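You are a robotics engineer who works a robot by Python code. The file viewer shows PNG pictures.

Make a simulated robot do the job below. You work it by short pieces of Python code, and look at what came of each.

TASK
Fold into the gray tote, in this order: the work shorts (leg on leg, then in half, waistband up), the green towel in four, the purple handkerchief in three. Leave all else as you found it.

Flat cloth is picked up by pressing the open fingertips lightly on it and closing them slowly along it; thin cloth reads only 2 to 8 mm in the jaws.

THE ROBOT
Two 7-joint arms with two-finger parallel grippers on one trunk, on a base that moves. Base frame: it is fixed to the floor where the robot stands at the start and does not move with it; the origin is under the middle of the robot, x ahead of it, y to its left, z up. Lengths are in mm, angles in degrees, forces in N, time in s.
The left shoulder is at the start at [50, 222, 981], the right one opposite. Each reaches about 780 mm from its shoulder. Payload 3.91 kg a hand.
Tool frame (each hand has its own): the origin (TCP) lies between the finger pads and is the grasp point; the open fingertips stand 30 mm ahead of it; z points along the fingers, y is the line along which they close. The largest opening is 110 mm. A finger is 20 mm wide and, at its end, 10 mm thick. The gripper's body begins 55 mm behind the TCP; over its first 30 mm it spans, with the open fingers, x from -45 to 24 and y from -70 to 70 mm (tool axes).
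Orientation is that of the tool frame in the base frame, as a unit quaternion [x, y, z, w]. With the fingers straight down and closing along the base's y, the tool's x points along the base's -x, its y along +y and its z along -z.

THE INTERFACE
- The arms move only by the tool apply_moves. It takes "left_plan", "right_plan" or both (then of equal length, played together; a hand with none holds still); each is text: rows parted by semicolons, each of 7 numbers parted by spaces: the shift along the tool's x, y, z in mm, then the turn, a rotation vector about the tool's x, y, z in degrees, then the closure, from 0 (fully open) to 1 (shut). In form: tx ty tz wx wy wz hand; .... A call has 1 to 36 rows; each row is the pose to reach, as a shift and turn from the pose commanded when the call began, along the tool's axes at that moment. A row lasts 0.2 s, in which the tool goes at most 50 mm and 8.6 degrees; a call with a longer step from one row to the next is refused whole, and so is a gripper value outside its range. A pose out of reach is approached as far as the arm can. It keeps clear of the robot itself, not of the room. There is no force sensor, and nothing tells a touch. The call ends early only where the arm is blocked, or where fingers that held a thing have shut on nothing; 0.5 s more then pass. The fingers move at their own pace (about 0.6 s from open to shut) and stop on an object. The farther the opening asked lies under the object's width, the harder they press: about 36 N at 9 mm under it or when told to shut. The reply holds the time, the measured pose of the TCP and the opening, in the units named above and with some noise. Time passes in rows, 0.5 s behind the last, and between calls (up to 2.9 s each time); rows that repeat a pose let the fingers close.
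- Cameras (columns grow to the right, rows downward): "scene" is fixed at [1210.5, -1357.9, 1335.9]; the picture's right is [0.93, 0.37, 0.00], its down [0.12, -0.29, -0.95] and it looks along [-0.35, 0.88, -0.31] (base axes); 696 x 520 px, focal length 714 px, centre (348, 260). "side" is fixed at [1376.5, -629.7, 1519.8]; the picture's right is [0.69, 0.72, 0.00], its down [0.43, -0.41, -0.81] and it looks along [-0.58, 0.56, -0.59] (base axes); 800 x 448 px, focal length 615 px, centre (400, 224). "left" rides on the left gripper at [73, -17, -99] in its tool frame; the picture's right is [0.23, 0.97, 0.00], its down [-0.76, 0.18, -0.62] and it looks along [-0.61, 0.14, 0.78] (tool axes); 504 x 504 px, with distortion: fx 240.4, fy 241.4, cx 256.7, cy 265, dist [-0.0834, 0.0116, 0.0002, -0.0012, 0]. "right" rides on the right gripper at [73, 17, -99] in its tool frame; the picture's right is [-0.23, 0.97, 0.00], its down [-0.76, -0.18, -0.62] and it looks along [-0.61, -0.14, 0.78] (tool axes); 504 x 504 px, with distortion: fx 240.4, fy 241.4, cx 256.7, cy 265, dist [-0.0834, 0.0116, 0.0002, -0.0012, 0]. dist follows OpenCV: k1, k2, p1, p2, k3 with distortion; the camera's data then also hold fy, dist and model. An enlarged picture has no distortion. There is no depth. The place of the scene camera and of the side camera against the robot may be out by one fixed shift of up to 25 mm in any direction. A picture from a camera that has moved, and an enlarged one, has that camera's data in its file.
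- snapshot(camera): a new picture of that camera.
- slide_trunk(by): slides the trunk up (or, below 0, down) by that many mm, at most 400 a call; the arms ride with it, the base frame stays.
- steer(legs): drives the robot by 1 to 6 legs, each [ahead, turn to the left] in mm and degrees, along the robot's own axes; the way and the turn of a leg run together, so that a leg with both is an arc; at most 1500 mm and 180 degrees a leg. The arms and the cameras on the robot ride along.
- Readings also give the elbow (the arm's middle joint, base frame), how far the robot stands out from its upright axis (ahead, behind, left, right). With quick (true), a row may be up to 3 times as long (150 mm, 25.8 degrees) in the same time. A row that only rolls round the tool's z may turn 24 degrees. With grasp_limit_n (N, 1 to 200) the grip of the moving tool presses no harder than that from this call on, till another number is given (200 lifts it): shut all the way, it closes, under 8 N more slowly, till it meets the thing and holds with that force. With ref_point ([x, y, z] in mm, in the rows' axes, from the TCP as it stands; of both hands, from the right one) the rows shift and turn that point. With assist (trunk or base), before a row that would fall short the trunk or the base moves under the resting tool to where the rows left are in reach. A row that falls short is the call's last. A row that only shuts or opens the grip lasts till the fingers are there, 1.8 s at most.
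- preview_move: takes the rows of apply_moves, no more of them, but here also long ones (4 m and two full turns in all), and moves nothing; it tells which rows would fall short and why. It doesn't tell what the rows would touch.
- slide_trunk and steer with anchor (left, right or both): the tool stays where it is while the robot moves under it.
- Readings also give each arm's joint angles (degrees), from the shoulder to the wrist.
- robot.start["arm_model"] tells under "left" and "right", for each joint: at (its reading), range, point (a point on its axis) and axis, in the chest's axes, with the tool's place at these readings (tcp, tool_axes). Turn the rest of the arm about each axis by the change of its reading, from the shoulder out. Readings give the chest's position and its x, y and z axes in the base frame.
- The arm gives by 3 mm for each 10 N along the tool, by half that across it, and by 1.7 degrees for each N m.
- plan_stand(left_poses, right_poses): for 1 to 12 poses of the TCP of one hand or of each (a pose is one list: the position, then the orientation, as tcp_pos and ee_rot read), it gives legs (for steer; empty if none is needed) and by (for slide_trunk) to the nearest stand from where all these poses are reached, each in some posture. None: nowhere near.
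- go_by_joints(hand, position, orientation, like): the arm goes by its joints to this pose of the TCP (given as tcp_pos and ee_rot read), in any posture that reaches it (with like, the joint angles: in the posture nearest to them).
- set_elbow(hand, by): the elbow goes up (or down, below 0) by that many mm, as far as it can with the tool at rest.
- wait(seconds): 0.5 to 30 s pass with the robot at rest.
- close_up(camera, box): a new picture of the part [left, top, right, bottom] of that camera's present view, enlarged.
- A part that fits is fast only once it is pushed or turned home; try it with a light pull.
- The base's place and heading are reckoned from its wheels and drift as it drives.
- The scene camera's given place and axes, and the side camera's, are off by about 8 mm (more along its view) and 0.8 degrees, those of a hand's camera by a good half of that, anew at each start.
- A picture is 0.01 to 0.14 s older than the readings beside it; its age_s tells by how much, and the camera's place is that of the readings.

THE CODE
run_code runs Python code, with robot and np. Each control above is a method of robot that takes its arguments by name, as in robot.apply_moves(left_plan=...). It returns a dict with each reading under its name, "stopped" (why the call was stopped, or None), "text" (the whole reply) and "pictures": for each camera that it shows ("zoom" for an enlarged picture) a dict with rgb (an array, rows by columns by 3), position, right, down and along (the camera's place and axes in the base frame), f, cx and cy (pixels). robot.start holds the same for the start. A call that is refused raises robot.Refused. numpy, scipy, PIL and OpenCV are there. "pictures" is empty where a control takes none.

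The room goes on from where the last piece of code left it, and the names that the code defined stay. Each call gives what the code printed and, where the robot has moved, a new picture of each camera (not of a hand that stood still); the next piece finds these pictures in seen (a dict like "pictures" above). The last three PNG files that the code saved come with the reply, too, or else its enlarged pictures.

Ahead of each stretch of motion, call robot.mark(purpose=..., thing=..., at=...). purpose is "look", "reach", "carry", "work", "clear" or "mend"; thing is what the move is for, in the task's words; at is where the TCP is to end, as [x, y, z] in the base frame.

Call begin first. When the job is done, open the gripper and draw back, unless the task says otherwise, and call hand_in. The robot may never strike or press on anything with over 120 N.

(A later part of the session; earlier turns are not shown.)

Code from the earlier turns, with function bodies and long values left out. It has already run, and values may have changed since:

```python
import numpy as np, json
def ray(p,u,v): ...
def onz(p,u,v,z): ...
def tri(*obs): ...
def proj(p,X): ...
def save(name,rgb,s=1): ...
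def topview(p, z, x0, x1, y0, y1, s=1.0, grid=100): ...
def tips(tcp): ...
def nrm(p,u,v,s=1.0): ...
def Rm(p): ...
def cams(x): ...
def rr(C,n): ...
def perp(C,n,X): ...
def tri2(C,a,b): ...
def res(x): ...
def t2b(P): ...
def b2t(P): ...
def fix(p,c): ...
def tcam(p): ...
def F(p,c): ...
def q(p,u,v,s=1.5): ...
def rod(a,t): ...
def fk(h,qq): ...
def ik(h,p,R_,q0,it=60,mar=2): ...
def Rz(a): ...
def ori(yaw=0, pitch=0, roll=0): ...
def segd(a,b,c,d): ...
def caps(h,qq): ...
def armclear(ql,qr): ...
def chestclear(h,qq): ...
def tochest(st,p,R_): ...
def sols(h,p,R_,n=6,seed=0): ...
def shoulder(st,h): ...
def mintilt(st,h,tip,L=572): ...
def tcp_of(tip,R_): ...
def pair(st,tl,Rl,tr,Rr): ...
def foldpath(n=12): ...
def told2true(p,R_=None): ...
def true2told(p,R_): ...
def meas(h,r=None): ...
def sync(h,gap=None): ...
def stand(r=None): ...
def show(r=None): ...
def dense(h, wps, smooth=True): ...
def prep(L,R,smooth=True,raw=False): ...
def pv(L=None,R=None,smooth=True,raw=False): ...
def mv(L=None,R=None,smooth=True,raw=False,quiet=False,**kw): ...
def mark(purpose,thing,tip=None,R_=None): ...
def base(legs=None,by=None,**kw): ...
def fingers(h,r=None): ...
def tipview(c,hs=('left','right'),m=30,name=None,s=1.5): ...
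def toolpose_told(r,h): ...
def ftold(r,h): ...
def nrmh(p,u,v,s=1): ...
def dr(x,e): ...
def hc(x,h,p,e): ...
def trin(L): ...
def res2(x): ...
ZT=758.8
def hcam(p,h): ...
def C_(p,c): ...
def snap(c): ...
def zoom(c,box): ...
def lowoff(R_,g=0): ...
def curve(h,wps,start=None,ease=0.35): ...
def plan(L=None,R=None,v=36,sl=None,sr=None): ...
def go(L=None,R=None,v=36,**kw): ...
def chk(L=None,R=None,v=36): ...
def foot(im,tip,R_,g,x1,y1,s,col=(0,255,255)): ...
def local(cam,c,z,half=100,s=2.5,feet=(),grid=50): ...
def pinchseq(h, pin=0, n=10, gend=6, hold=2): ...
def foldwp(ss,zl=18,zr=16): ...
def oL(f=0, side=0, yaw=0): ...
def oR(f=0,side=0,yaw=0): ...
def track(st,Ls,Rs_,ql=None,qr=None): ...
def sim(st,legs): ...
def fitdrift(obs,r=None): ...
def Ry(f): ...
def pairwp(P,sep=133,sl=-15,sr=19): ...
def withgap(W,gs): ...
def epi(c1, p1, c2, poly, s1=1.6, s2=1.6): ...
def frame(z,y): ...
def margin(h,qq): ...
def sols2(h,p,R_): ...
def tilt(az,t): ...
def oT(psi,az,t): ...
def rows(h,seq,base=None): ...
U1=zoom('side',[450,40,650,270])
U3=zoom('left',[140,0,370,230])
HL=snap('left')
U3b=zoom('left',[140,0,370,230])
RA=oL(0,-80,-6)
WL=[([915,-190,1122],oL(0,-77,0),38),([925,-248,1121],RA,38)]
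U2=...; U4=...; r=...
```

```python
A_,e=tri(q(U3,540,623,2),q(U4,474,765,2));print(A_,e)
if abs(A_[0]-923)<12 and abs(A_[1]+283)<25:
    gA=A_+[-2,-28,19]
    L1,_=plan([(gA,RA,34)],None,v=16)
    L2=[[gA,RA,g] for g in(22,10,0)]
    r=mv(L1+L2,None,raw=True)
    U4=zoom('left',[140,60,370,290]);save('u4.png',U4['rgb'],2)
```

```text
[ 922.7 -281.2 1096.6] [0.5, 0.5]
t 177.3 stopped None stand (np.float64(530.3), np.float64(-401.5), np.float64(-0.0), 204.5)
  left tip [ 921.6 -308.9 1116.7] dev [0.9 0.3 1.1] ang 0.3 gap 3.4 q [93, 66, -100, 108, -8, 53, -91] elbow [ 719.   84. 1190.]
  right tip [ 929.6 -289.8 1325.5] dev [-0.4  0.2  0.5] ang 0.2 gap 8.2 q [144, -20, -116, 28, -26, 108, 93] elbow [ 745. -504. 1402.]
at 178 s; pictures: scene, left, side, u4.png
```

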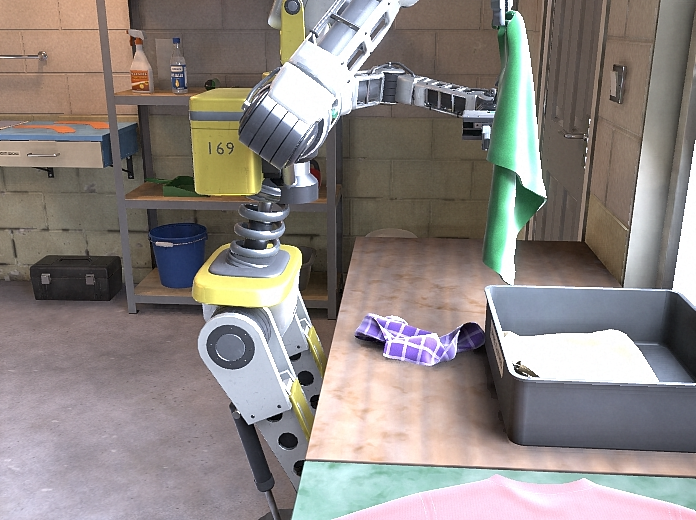

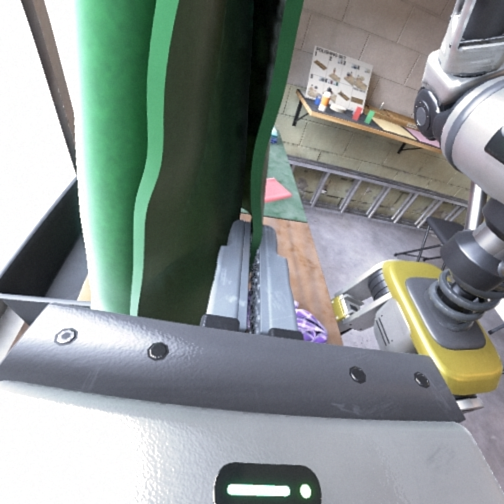

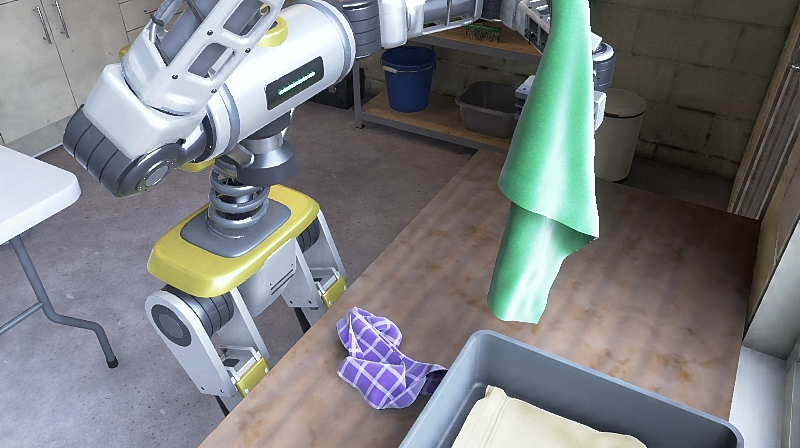

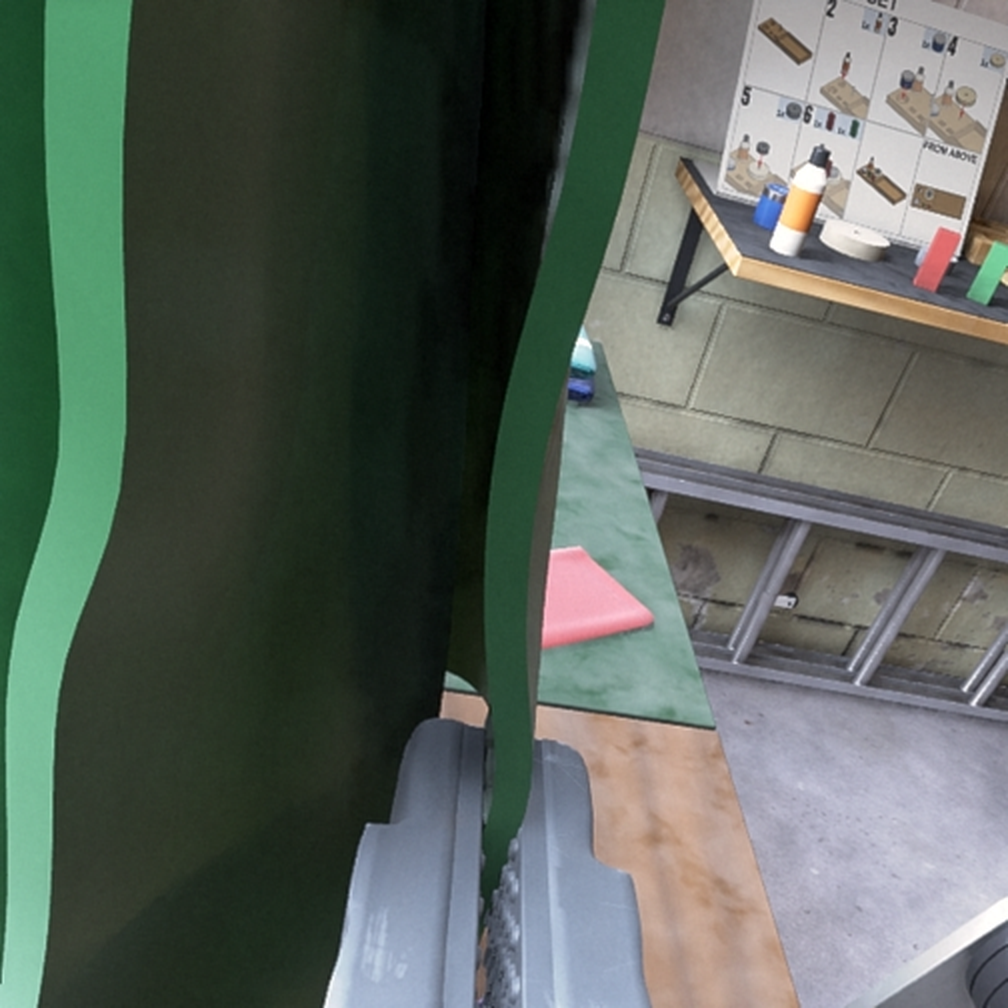

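```python
WL=[([924,-215,1148],oL(3,-66,-3),0),([925,-125,1212],oL(8,-44),0),([925,-84,1288],oL(12,-22),0)]
WR=[([928,-291,1312],oT(-240,70,18),0),([925,-292,1292],oT(-266,72,34),0)]
r=chk(WL,WR,v=26)
if 'short' not in r['text']:
    mark('work','green towel',WL[-1][0],WL[-1][1])
    r=go(WL,WR,v=26)
    U2=zoom('scene',[400,0,600,300]);save('u2.png',U2['rgb'],1.5)
    U1=zoom('side',[440,0,700,340]);save('u1.png',U1['rgb'],1.5)
```

```text
left max step [25.4  5. ] rows 15
right max step [3.3 4.2] rows 15
every row is in reach
t 181.2 stopped None stand (np.float64(530.2), np.float64(-401.6), np.float64(-0.0), 204.3)
  left tip [ 924.3  -85.7 1288.7] dev [-0.7 -1.7  0.7] ang 0.3 gap 3.4 q [138, 64, -93, 85, -56, 109, -52] elbow [ 681.   78. 1294.]
  right tip [ 924.  -289.3 1293.4] dev [-1.   2.7  1.4] ang 0.7 gap 7.9 q [155, 6, -120, 80, -14, 58, 139] elbow [ 716. -641. 1450.]
at 183 s; pictures: scene, right, left, side, u2.png, u1.png
```

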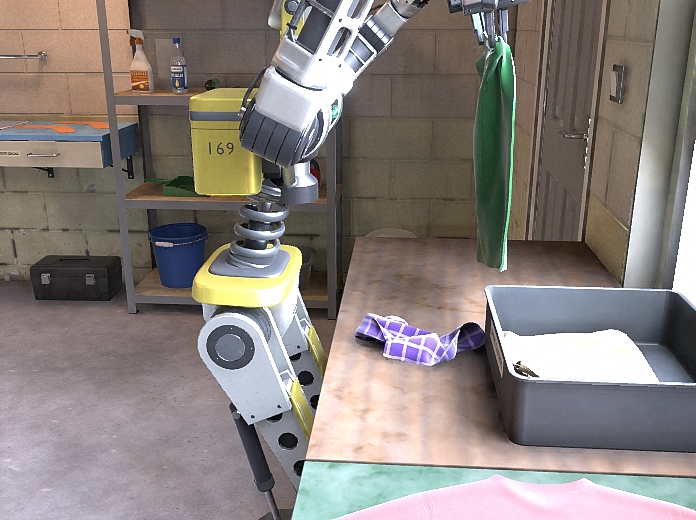

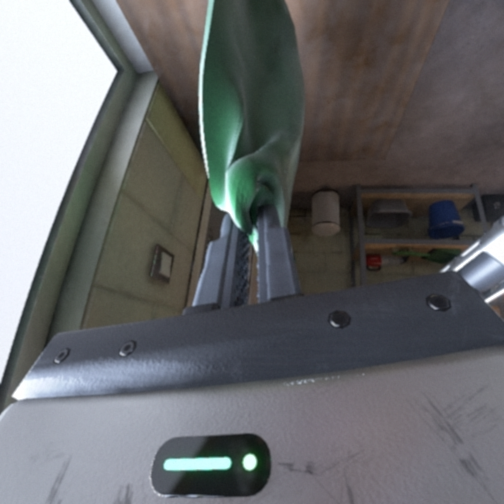

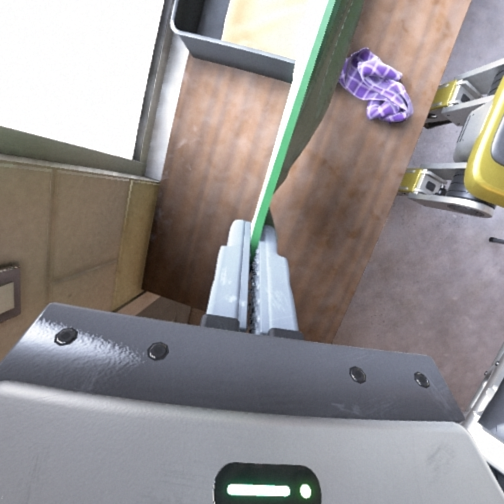

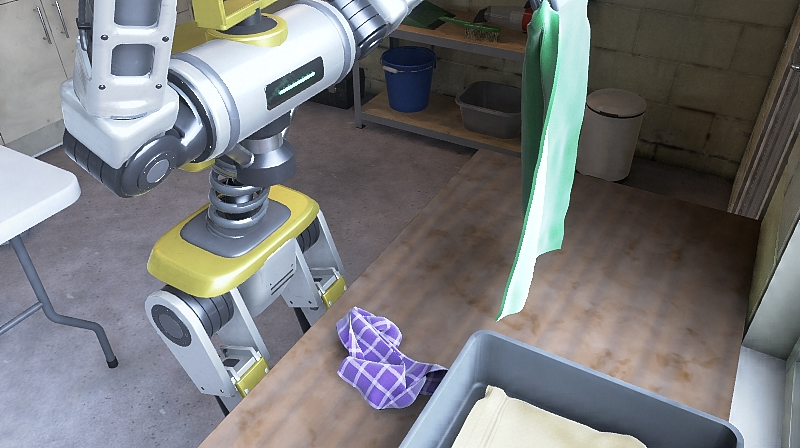

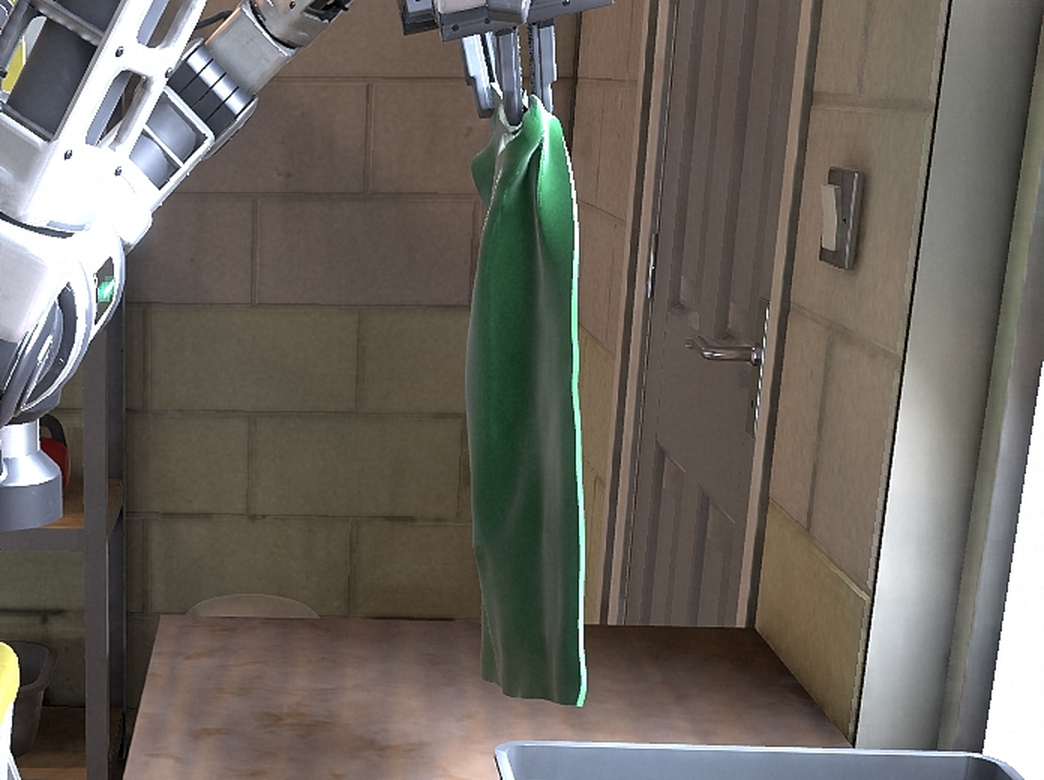

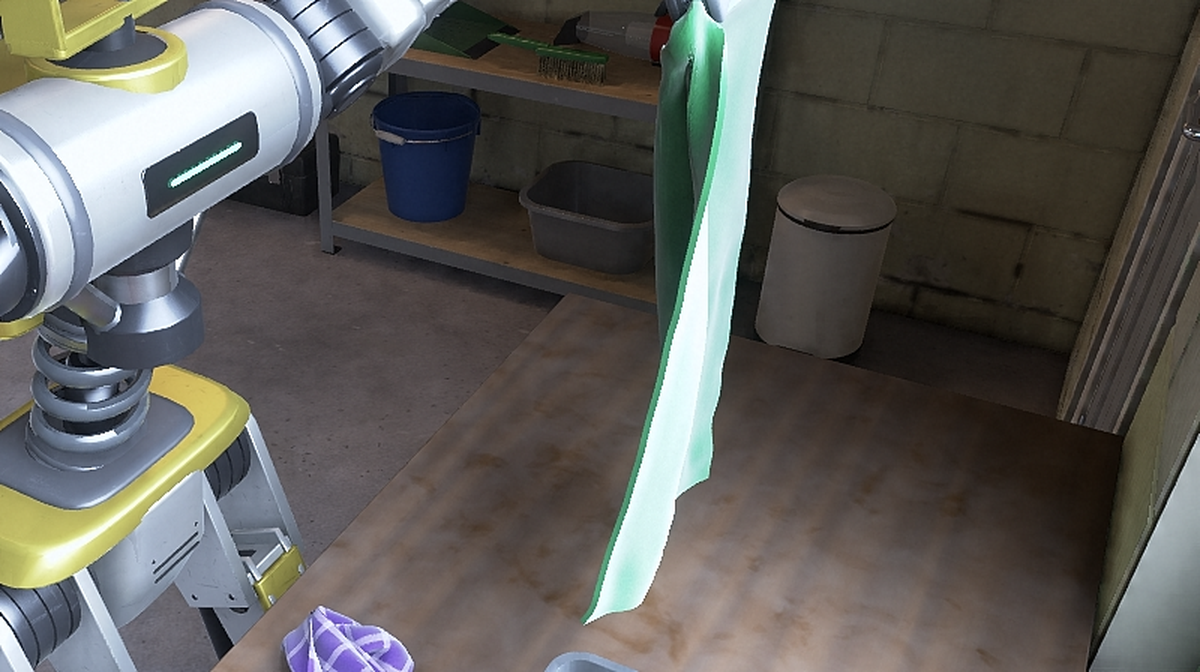

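```python
U2=zoom('scene',[400,0,600,300]);U1=zoom('side',[440,0,700,340])
save('u2.png',U2['rgb'],1.5);save('u1.png',U1['rgb'],1.5)
print('C',tri(q(U2,580,705),q(U1,585,623)),'D',tri(q(U2,483,680),q(U1,710,478)))
U3=zoom('right',[150,60,350,280]);save('u3.png',U3['rgb'],1.6)
```

```text
C (array([ 952.6, -431.2,  923.6]), [17.0, 17.0]) D (array([935.8, -92.3, 820.6]), [6.7, 6.7])
at 186 s; pictures: u2.png, u1.png, u3.png
```

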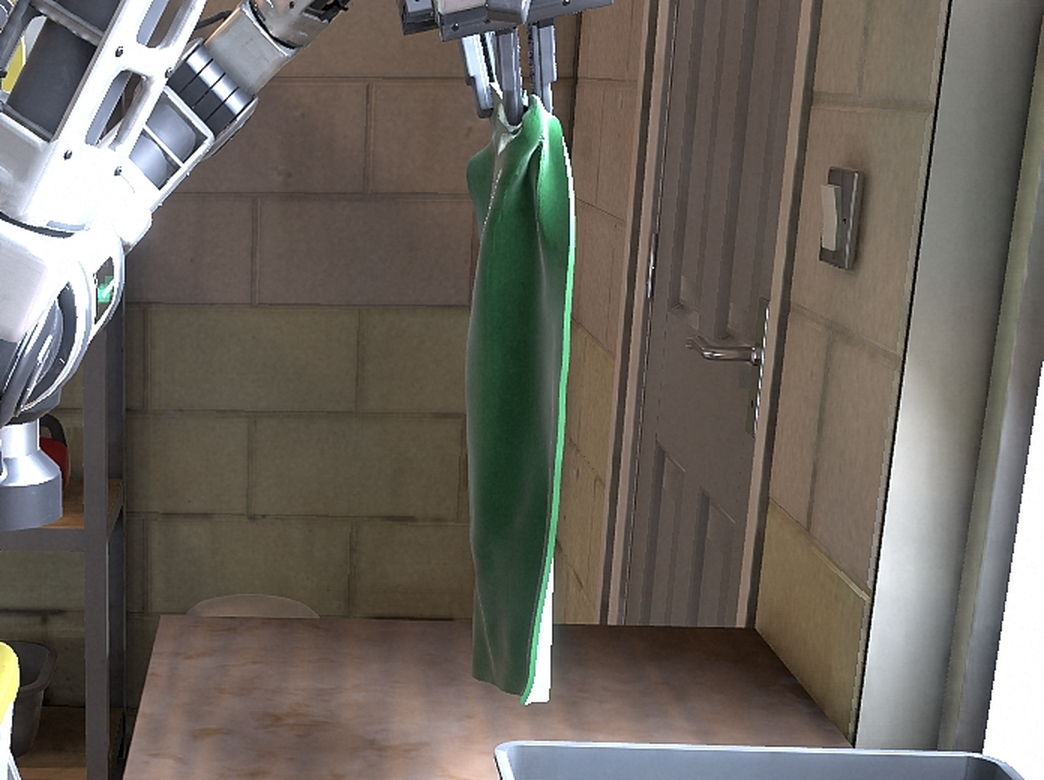

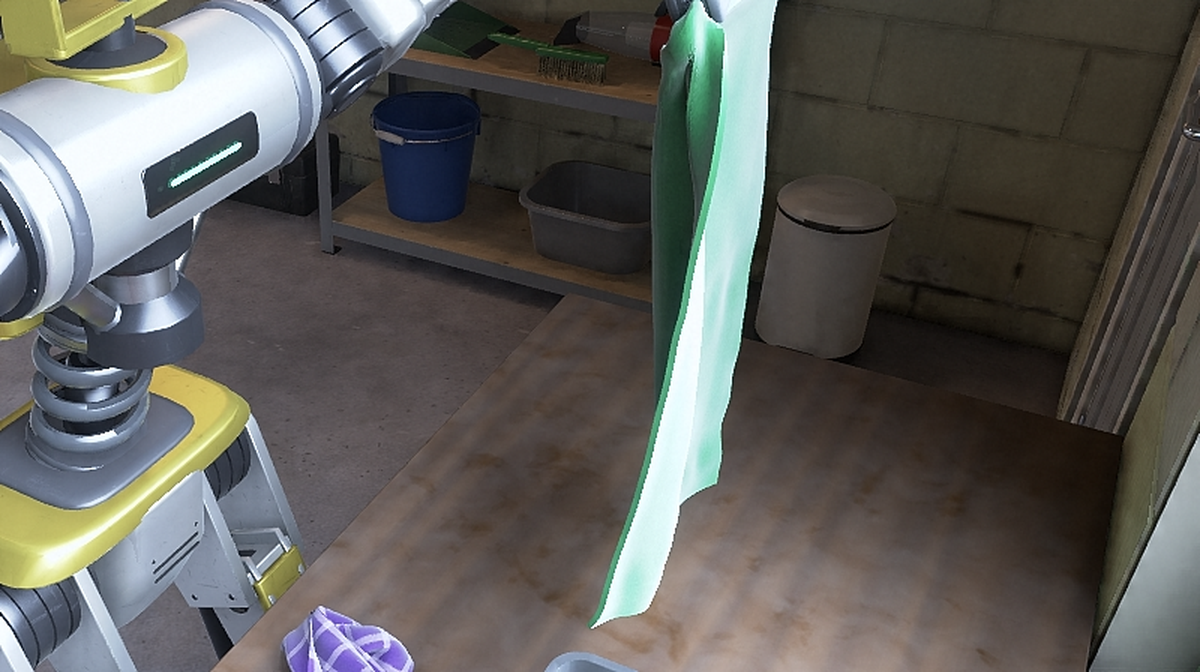

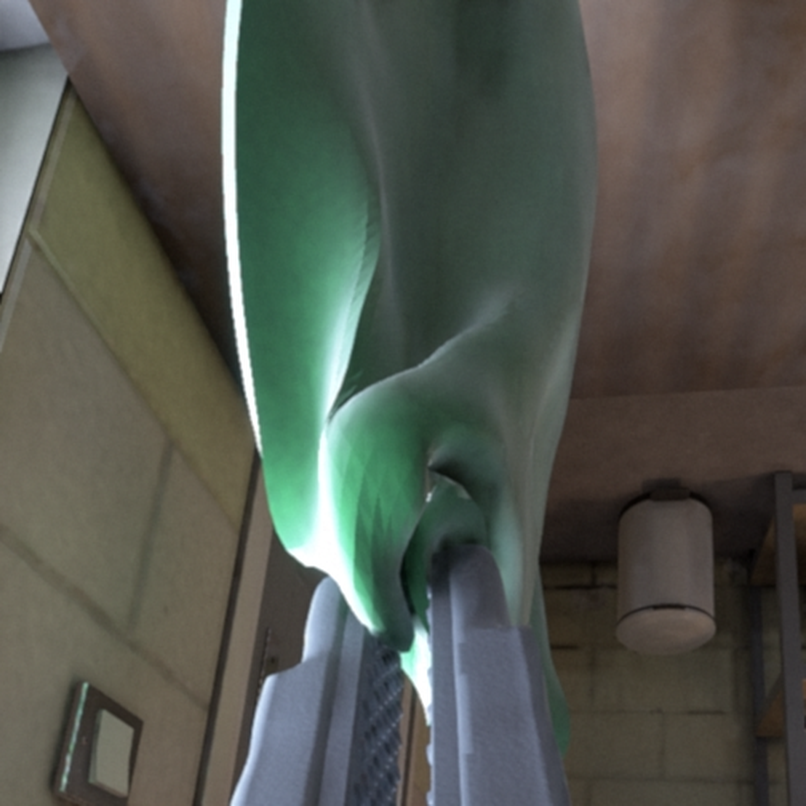

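```python
print('C',tri(q(U2,525,703),q(U1,592,628)))
for z in(850,860,870,880): print(z,onz(*q(U1,718,483),z).round())
def tw(u,v,z,f,sep=204,dz=4,sl=-22,sr=34):
    return ([u,v,z],Ry(f)@oL(0,sl),0),([u,v-sep,z+dz],Ry(f)@ori(90,sr),0)
def two(P,**k):
    W=[tw(*p,**k) for p in P];return [w[0] for w in W],[w[1] for w in W]
WL,WR=two([(830,-50,1270,8),(775,-40,1215,2),(830,-40,1150,8),(920,-40,1060,16),(1000,-40,975,26),(920,-40,935,30),(850,-40,870,34),(815,-40,790,38)])
r=chk(WL,WR,v=30)
track(stand(),[(w[0],w[1]) for w in WL],[(w[0],w[1]) for w in WR])
```

```text
C (array([ 934.9, -394.8,  899.8]), [0.2, 0.2])
850 [ 946. -127.  850.]
860 [ 949. -140.  860.]
870 [ 952. -154.  870.]
880 [ 955. -167.  880.]
left max step [35.   3.6] rows 27
right max step [35.1  3.6] rows 27
left hand would fall short: row 5, 6, 7, 8 (row 5: joint 1, 6 at its end (1 is at the shoulder); short by 10.0 mm and 1.0 degrees; another posture of the arm reaches the last pose; with assist the robot looks for a place from which the rows are in reach)
right hand would fall short: row 18 (row 18: the arm would meet the robot's body; short by 22.0 mm and 1.0 degrees; another posture of the arm reaches the last pose; with assist the robot looks for a place from which the rows are in reach)
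  7 0 clr 161 [ 168   76 -121   97  -46  113  -56] [ 162    6 -115   94   -9   50  149]
  40 0 clr 129 [ 168   89 -120  112  -47  113  -47] [ 163    5 -113  106   -5   40  153]
  0 0 clr 138 [ 164   95 -125  113  -60  110  -58] [ 157    1 -120  109  -11   27  148]
  0 0 clr 165 [ 154   92 -139  110  -71   83  -72] [ 144   -8 -132  104  -19   12  141]
  0 0 clr 165 [ 134   80 -145  102  -68   48  -85] [ 130  -17 -145   94  -25   -3  137]
  0 0 clr 165 [ 138  108 -143  119  -90   57  -84] [ 130  -21 -140  110   12  -25  102]
  0 0 clr 165 [ 128  130 -142  125  -98   54  -98] [ 109  -21 -136  116   18  -51   83]
  24 0 clr 178 [ 129  145 -145  118  -96   54 -121] [  84  -21 -141  108    8  -66   73]
at 186 s; pictures: scene, side
```

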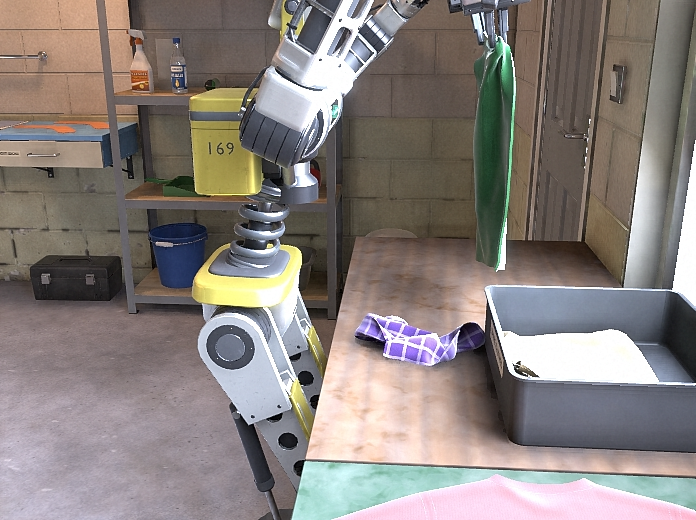

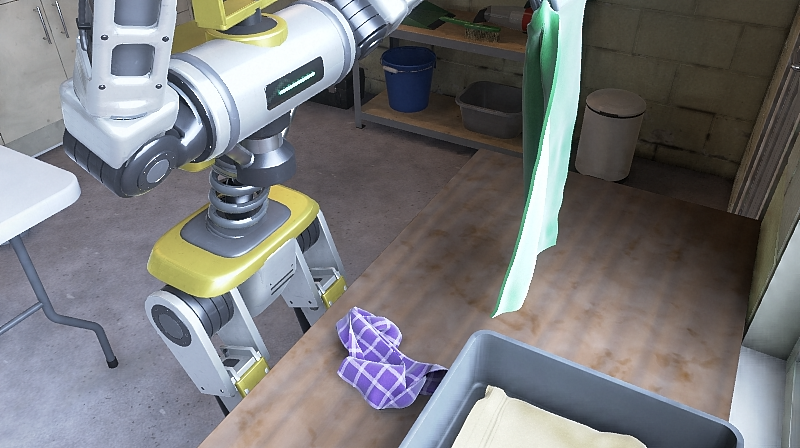

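```python
def tw(u,v,z,f,a,sep=201,off=35,sl=-15,sr=32):
    # a: direction of the cloth from the grips, 0 = hanging down, 90 = lying ahead
    a=np.radians(a)
    return ([u,v,z],Ry(f)@oL(0,sl),0),([u+off*np.sin(a),v-sep,z-off*np.cos(a)],Ry(f)@ori(90,sr),0)
PD=[(880,-55,1265,16,0),(842,-55,1205,12,0),(878,-55,1158,12,-3),(965,-55,1080,16,-6),(1068,-55,988,22,0),(1000,-55,955,28,22),(928,-55,892,34,48),(884,-55,795,40,80)]
WL,WR=two(PD)
r=chk(WL,WR,v=30)
for tz in(204,120): 
    print(tz);track((530,-401.5,0,tz),[(w[0],w[1]) for w in WL],[(w[0],w[1]) for w in WR])
```

```text
left max step [35.3  3.4] rows 25
right max step [34.3  3.2] rows 25
left hand would fall short: row 25 (row 25: joint 3, 5 at its end (1 is at the shoulder); short by 16.0 mm and 1.0 degrees; another posture of the arm reaches the last pose; with assist the robot looks for a place from which the rows are in reach)
right hand would fall short: row 18, 19, 20, 21, 22, 23, 24, 25 (row 18: joint 3 at its end (1 is at the shoulder); short by 29.0 mm and 2.0 degrees; another posture of the arm reaches the last pose; with assist the robot looks for a place from which the rows are in reach)
204
  0 0 clr 164 [141  74 -92  98 -60 112 -56] [ 160    3 -121   97  -15   40  146]
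  0 0 clr 151 [139  84 -93 111 -59 111 -52] [ 160    2 -121  108  -14   30  149]
  0 0 clr 164 [133  85 -98 112 -65 102 -57] [ 153   -1 -125  107  -17   24  146]
  0 0 clr 164 [ 122   79 -107  105  -74   82  -65] [ 137   -7 -135   97  -23   16  139]
  0 0 clr 164 [ 107   66 -113   89  -75   57  -75] [ 114  -10 -141   74  -30   14  129]
  0 0 clr 164 [ 107   82 -117  110  -89   48  -68] [ 119  -15 -145   91   23   -9   80]
  0 0 clr 164 [ 100   96 -125  123 -109   34  -62] [ 109  -15 -142  101   16  -33   79]
  11 0 clr 167 [  95   93 -145  118 -162   11  -20] [  90  -17 -145   97    6  -50   75]
120
  0 0 clr 164 [ 166   59 -119   79  -50  113  -64] [ 162    3 -118   82  -13   57  145]
  4 0 clr 162 [ 168   71 -119   96  -50  113  -56] [ 163    4 -117   97  -12   46  148]
  0 0 clr 164 [ 163   73 -122   99  -55  106  -59] [ 157    3 -121   98  -14   40  145]
  0 0 clr 164 [ 149   70 -127   98  -62   86  -67] [ 144   -2 -129   93  -20   29  138]
  0 0 clr 164 [ 130   61 -130   86  -63   62  -77] [ 124   -7 -136   75  -27   23  129]
  0 0 clr 164 [ 139   80 -136  110  -80   59  -68] [ 134  -15 -144   94  -27    1  138]
  0 0 clr 164 [ 139  107 -138  128 -101   60  -69] [ 132  -21 -143  108   11  -23  101]
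  0 0 clr 164 [ 121  117 -145  130 -117   37  -74] [ 111  -21 -142  109   14  -47   84]
at 186 s; pictures: scene, side
```

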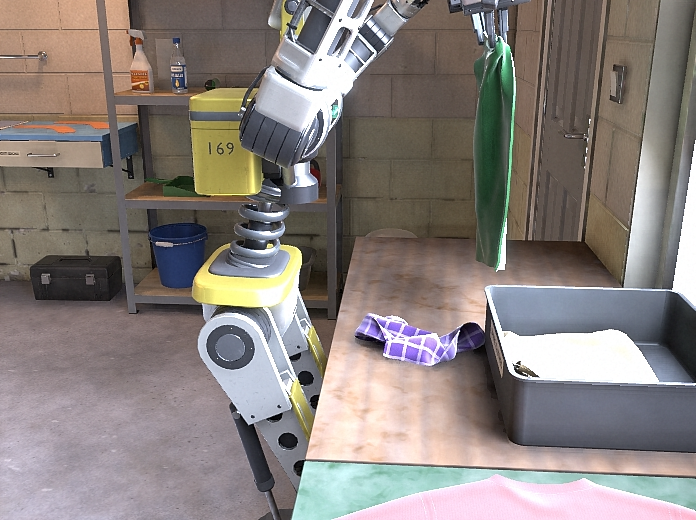

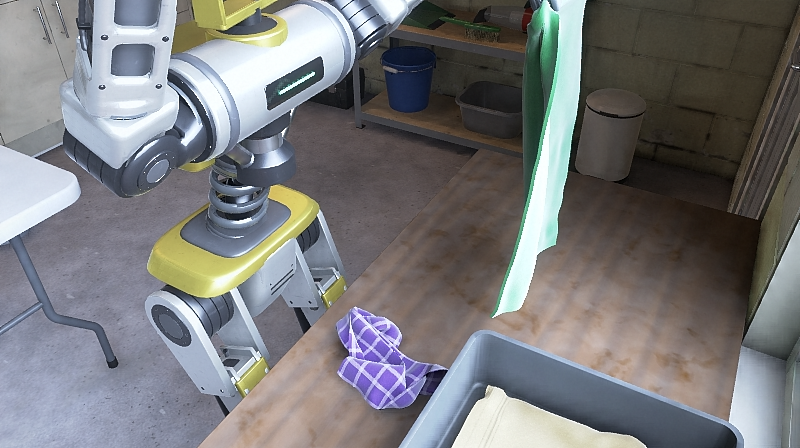

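```python
def tw(u,v,z,f,a,psi=90,sep=201,off=35,sl=-15,sr=30):
    a=np.radians(a)
    return ([u,v,z],Ry(f)@oL(0,sl),0),([u+off*np.sin(a),v-sep,z-off*np.cos(a)],Ry(f)@oT(psi,90,sr),0)
PD=[(880,-55,1265,16,0,100),(842,-55,1205,12,0,110),(878,-55,1158,12,-3,115),(965,-55,1080,16,-6,122),(1068,-55,988,20,0,128),(1000,-55,955,22,22,130),(928,-55,892,25,48,132),(884,-55,795,28,80,135)]
WL,WR=two(PD)
r=chk(WL,WR,v=30)
for tz in(204,120): 
    print(tz);track((530,-401.5,0,tz),[(w[0],w[1]) for w in WL[4:]],[(w[0],w[1]) for w in WR[4:]],ql=[100,60,-95,90,-85,65,-60],qr=[100,-10,-95,70,-80,45,150])
```

```text
left max step [35.1  3.3] rows 25
right max step [34.1  3.7] rows 25
every row is in reach
204
  0 0 clr 140 [ 95  66 -96  87 -80  65 -74] [  93    3 -105   72  -90   42  118]
  0 0 clr 141 [ 92  79 -99 105 -86  58 -69] [  95    4 -113   87 -107   36  140]
  0 0 clr 142 [  85   91 -105  119  -98   43  -65] [  89    3 -117   98 -134   40  162]
  0 0 clr 141 [  73   89 -118  117 -125   20  -49] [  76    1 -121   95 -156   44  170]
120
  0 0 clr 140 [104  64 -93  84 -77  76 -73] [100   4 -99  72 -84  50 116]
  0 0 clr 141 [102  79 -94 105 -81  71 -67] [ 103    7 -105   89  -96   44  134]
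  0 0 clr 142 [  96   95 -100  123  -90   59  -66] [ 101    5 -112  103 -120   42  158]
  0 0 clr 141 [  86  100 -113  127 -106   37  -64] [  90    2 -118  106 -144   47  170]
at 186 s; pictures: scene, side
```

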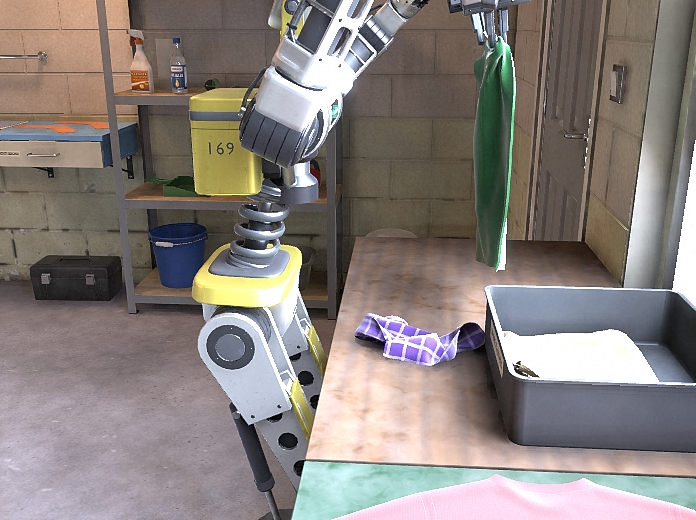

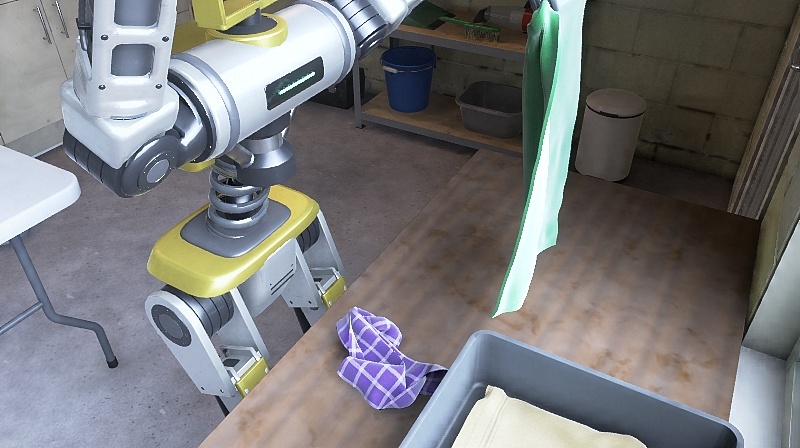

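```python
WL,WR=two([(885,-60,1268,16,0,100),(848,-55,1222,12,0,108)],sep=198)
mark('work','green towel',[884,-55,795],Ry(28)@oL(0,-15))
r=go(WL,WR,v=16)
U2=zoom('scene',[380,30,580,330]);U1=zoom('side',[400,0,660,360])
save('u2.png',U2['rgb'],1.5);save('u1.png',U1['rgb'],1.5)
```

```text
t 188.4 stopped None stand (np.float64(530.3), np.float64(-401.5), np.float64(-0.0), 204.7)
  left tip [ 847.8  -55.4 1222.5] dev [-0.2 -0.4  0.5] ang 0.2 gap 3.4 q [138, 81, -91, 108, -59, 113, -52] elbow [ 623.  111. 1234.]
  right tip [ 847.9 -251.  1189.1] dev [-0.1  2.   2.1] ang 1.2 gap 7.7 q [157, 3, -116, 103, -23, 37, 139] elbow [ 704. -620. 1456.]
at 189 s; pictures: scene, right, left, side, u2.png, u1.png
```

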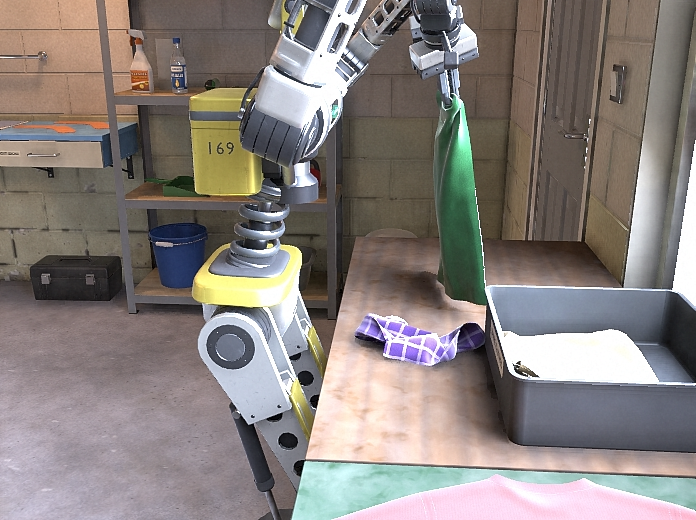

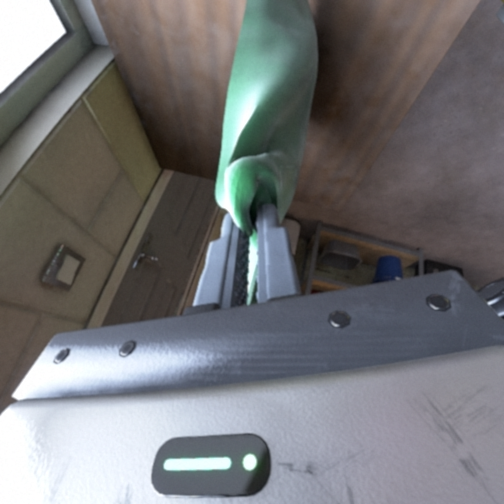

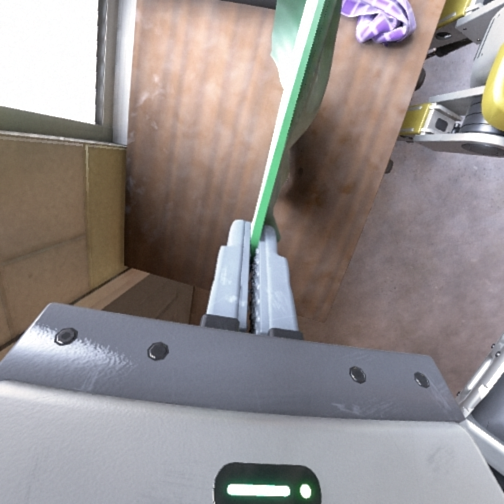

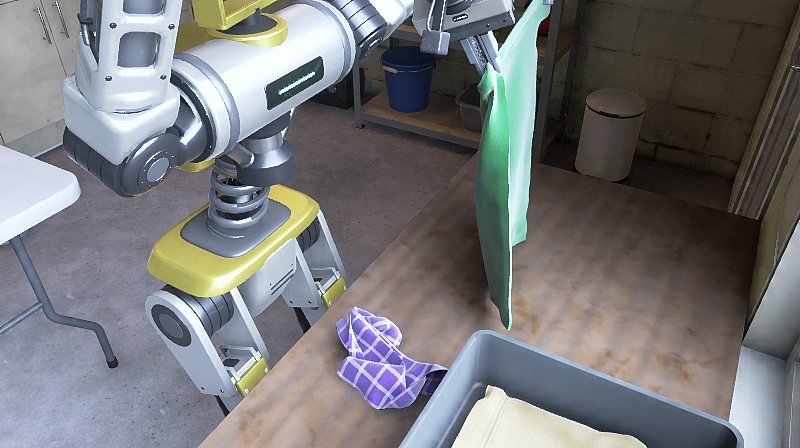

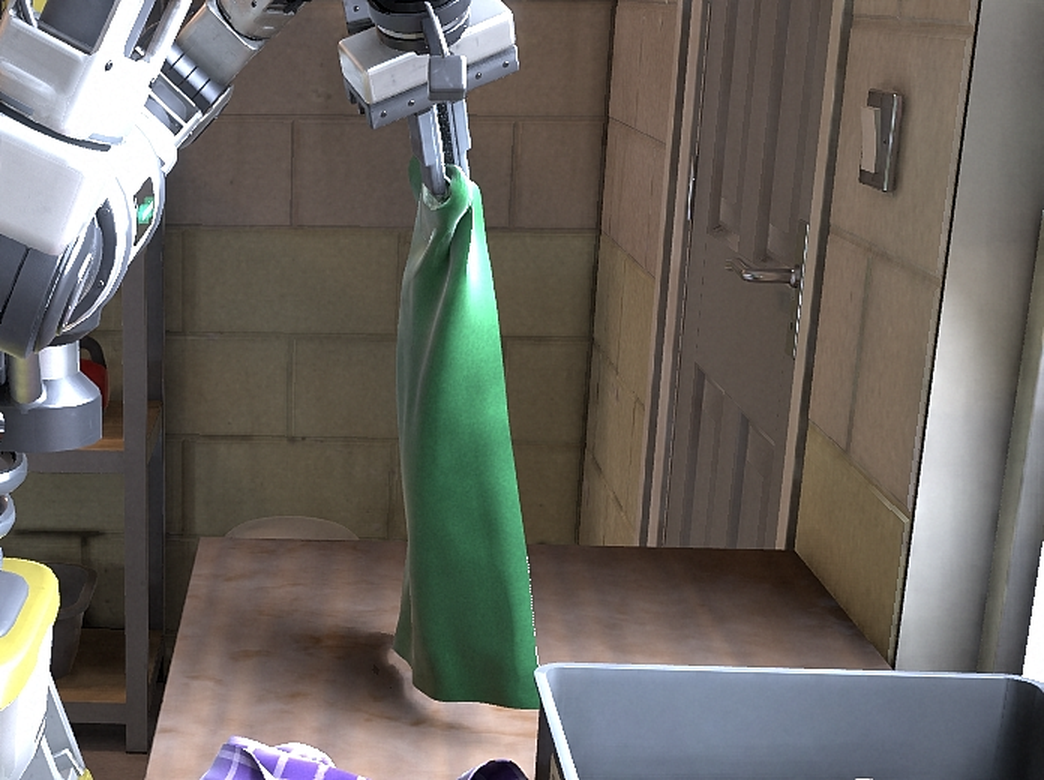

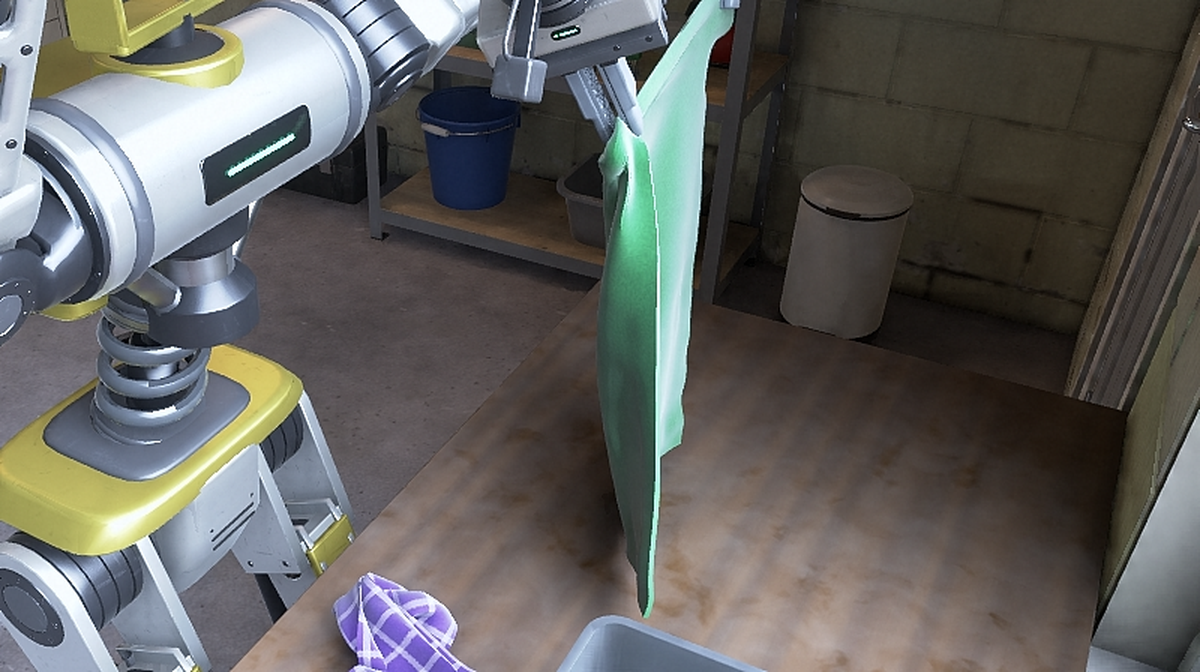

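```python
print('C',tri(q(U2,539,708),q(U1,648,617)),'D',tri(q(U2,395,647),q(U1,681,443)))
U2=zoom('scene',[380,30,580,330]);U1=zoom('side',[400,0,660,360])
save('u.png',np.hstack([U2['rgb'][250:,200:450],U1['rgb'][178:,300:550]]),2.5)
```

```text
C (array([ 931.8, -320. ,  806.7]), [1.1, 1.1]) D (array([840.6,  25.2, 727. ]), [3.0, 3.0])
at 192 s; pictures: u.png
```

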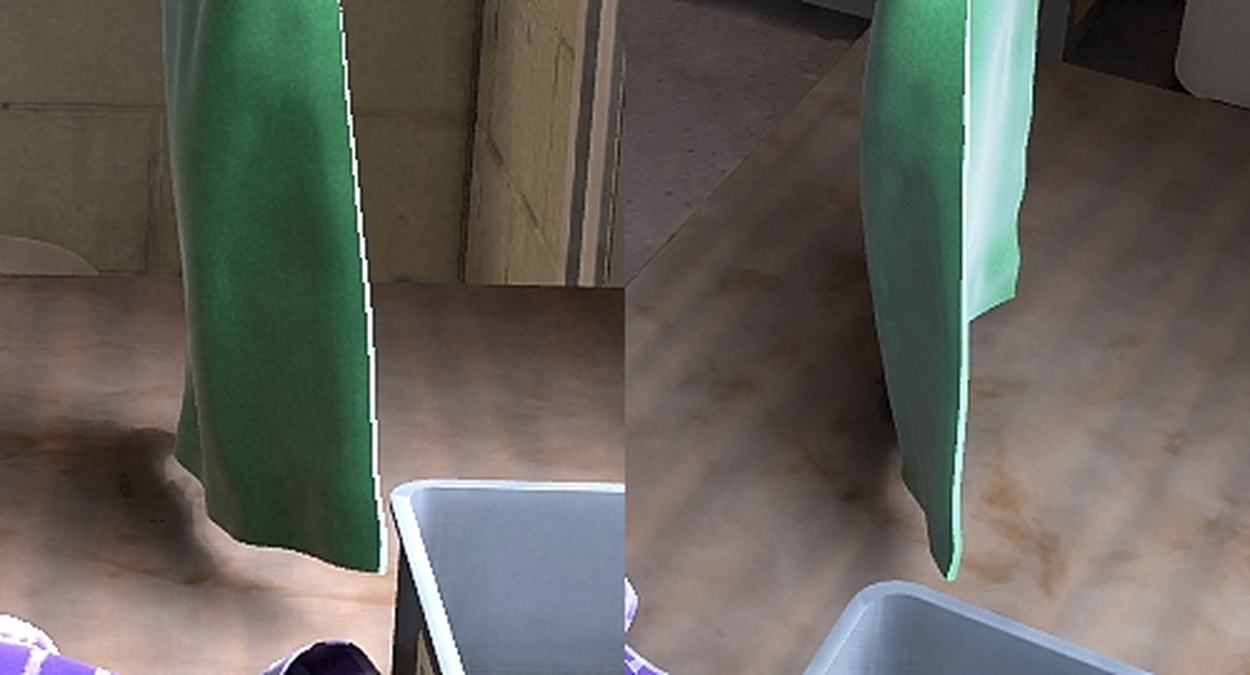

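```python
P1=[(836,-55,1208,12,0,84),(880,-55,1160,12,-3,84),(970,-55,1082,16,-6,86),(1072,-55,990,20,0,90)]
P2=[(1005,-55,958,22,22,115),(932,-55,895,25,48,130),(888,-55,795,28,80,135)]
WL,WR=two(P1,sep=197,off=40);WL2,WR2=two(P2,sep=197,off=40)
L1,R1_=plan(WL,WR,v=22);L2,R2_=plan(WL2,WR2,v=22,sl=L1[-1],sr=R1_[-1])
r=pv(L1+L2,R1_+R2_,raw=True)
r=pv(L1,R1_,raw=True)
if 'short' not in r['text']:
    r=mv(L1,R1_,raw=True)
    U2=zoom('scene',[380,150,600,340]);U1=zoom('side',[400,130,720,400])
    save('u2.png',U2['rgb'],1.5);save('u1.png',U1['rgb'],1.5)
```

```text
left max step [21.3  0.7] rows 37
right max step [26.2  4.3] rows 37
every row is in reach
left max step [19.4  0.7] rows 21
right max step [26.2  4.1] rows 21
every row is in reach
t 196.2 stopped None stand (np.float64(530.3), np.float64(-401.5), np.float64(-0.0), 204.1)
  left tip [1072.5  -55.   989.7] dev [ 0.5 -0.  -0.3] ang 0.2 gap 3.4 q [107, 64, -113, 85, -73, 60, -76] elbow [ 724.   79. 1220.]
  right tip [1069.7 -249.4  950.5] dev [-2.3  2.6  0.5] ang 1.0 gap 7.4 q [111, -10, -137, 69, -38, 21, 135] elbow [ 855. -558. 1276.]
at 197 s; pictures: scene, right, left, side, u2.png, u1.png
```

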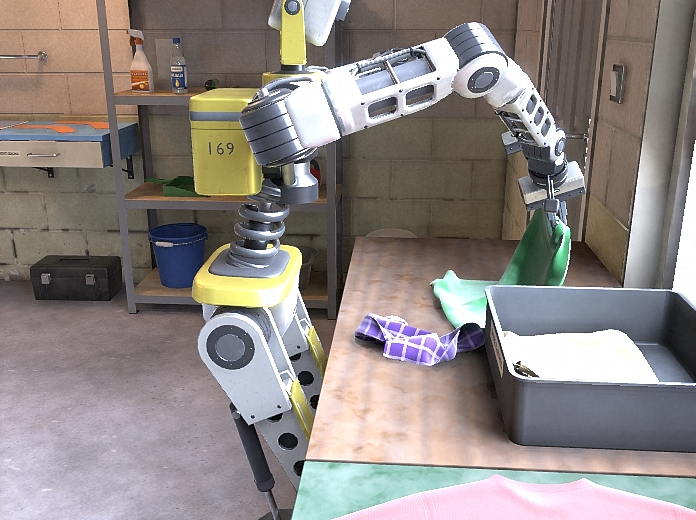

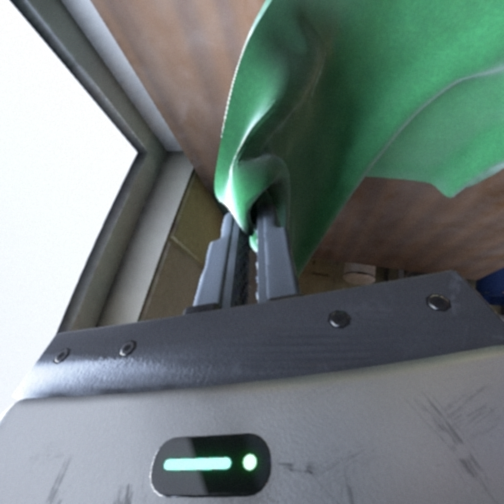

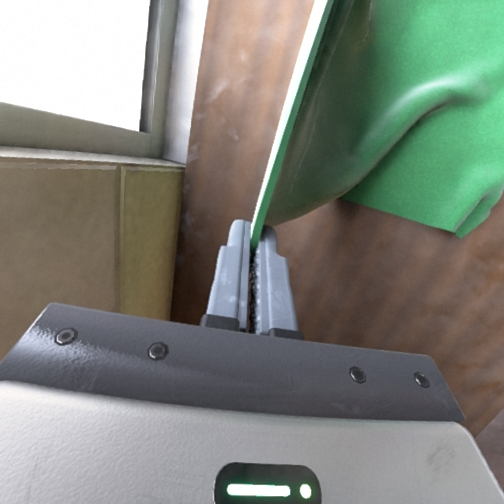

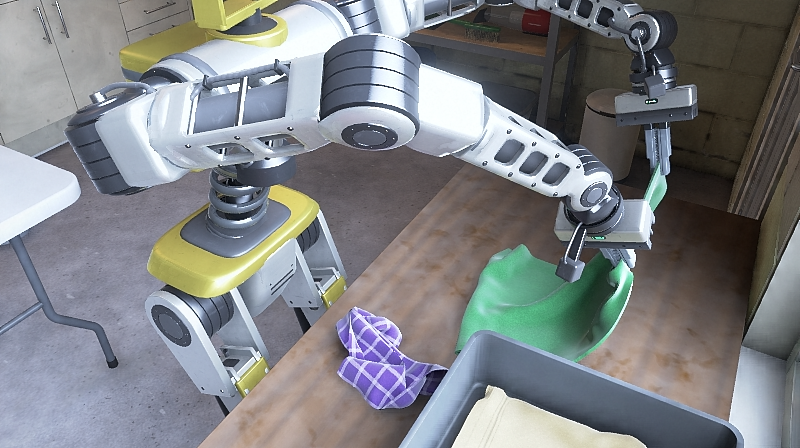

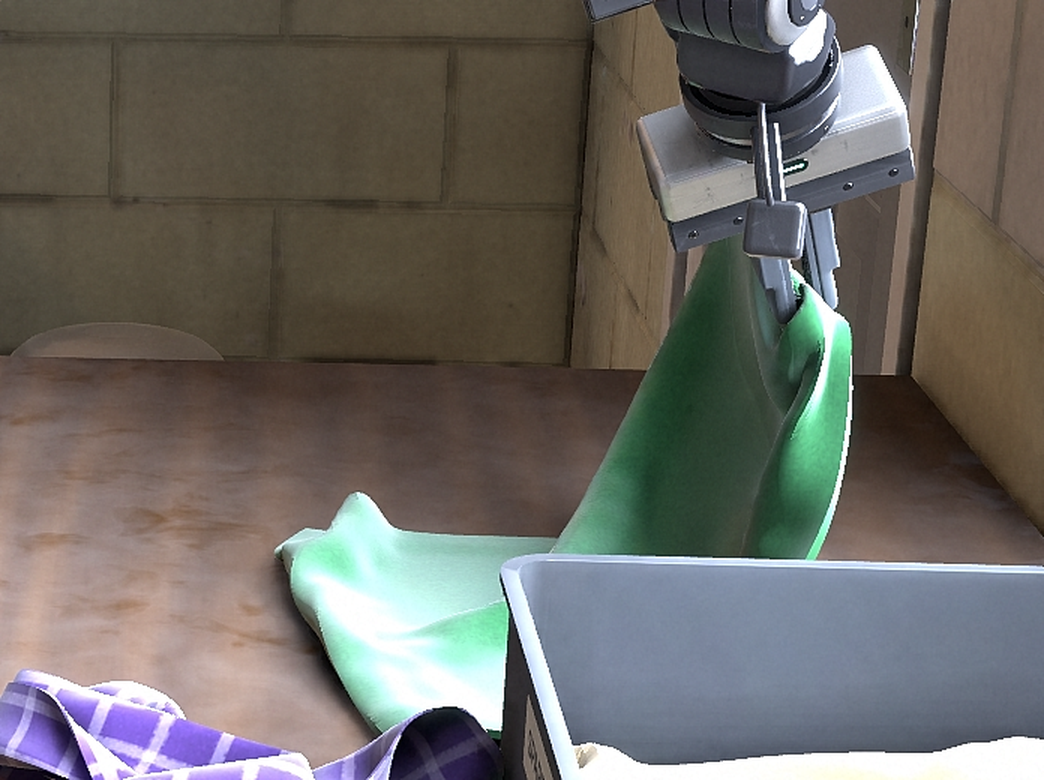

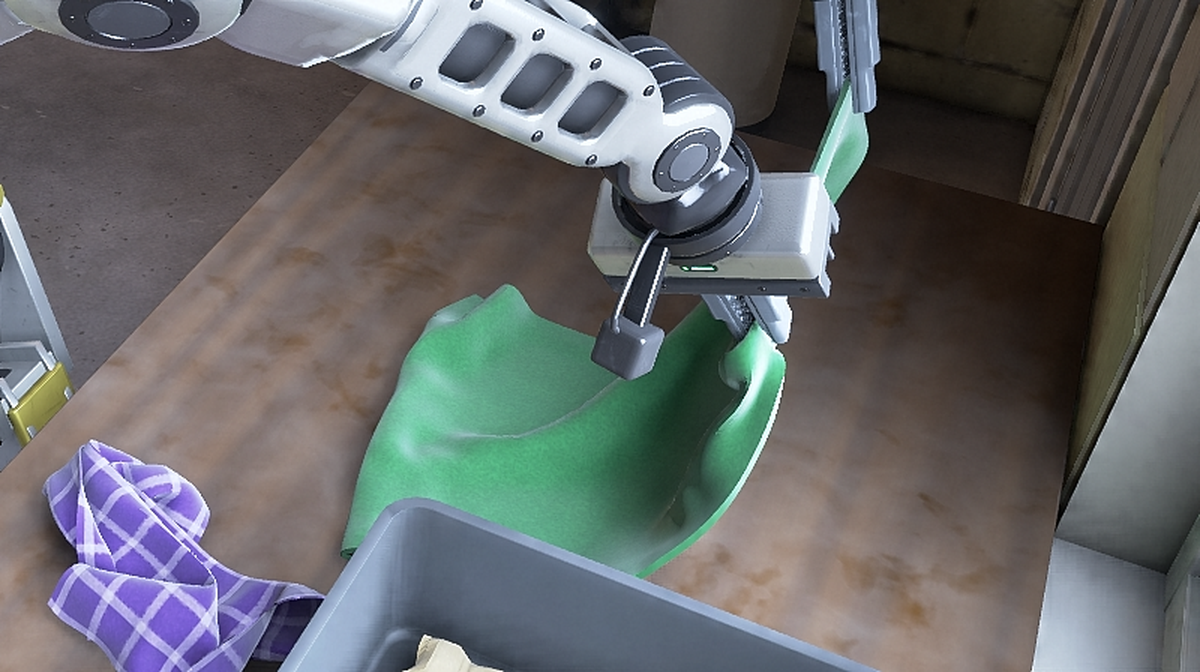

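```python
HL=snap('left');HR=snap('right')
save('top.png',np.hstack([topview(HL,ZT+6,760,1200,-400,20,1.3,50),topview(HR,ZT+6,760,1200,-400,20,1.3,50)]))
save('u1.png',zoom('side',[440,225,580,370])['rgb'],1.5)
save('u2.png',zoom('scene',[415,260,500,335])['rgb'],1.4)
```

```text
at 197 s; pictures: top.png, u1.png, u2.png
```

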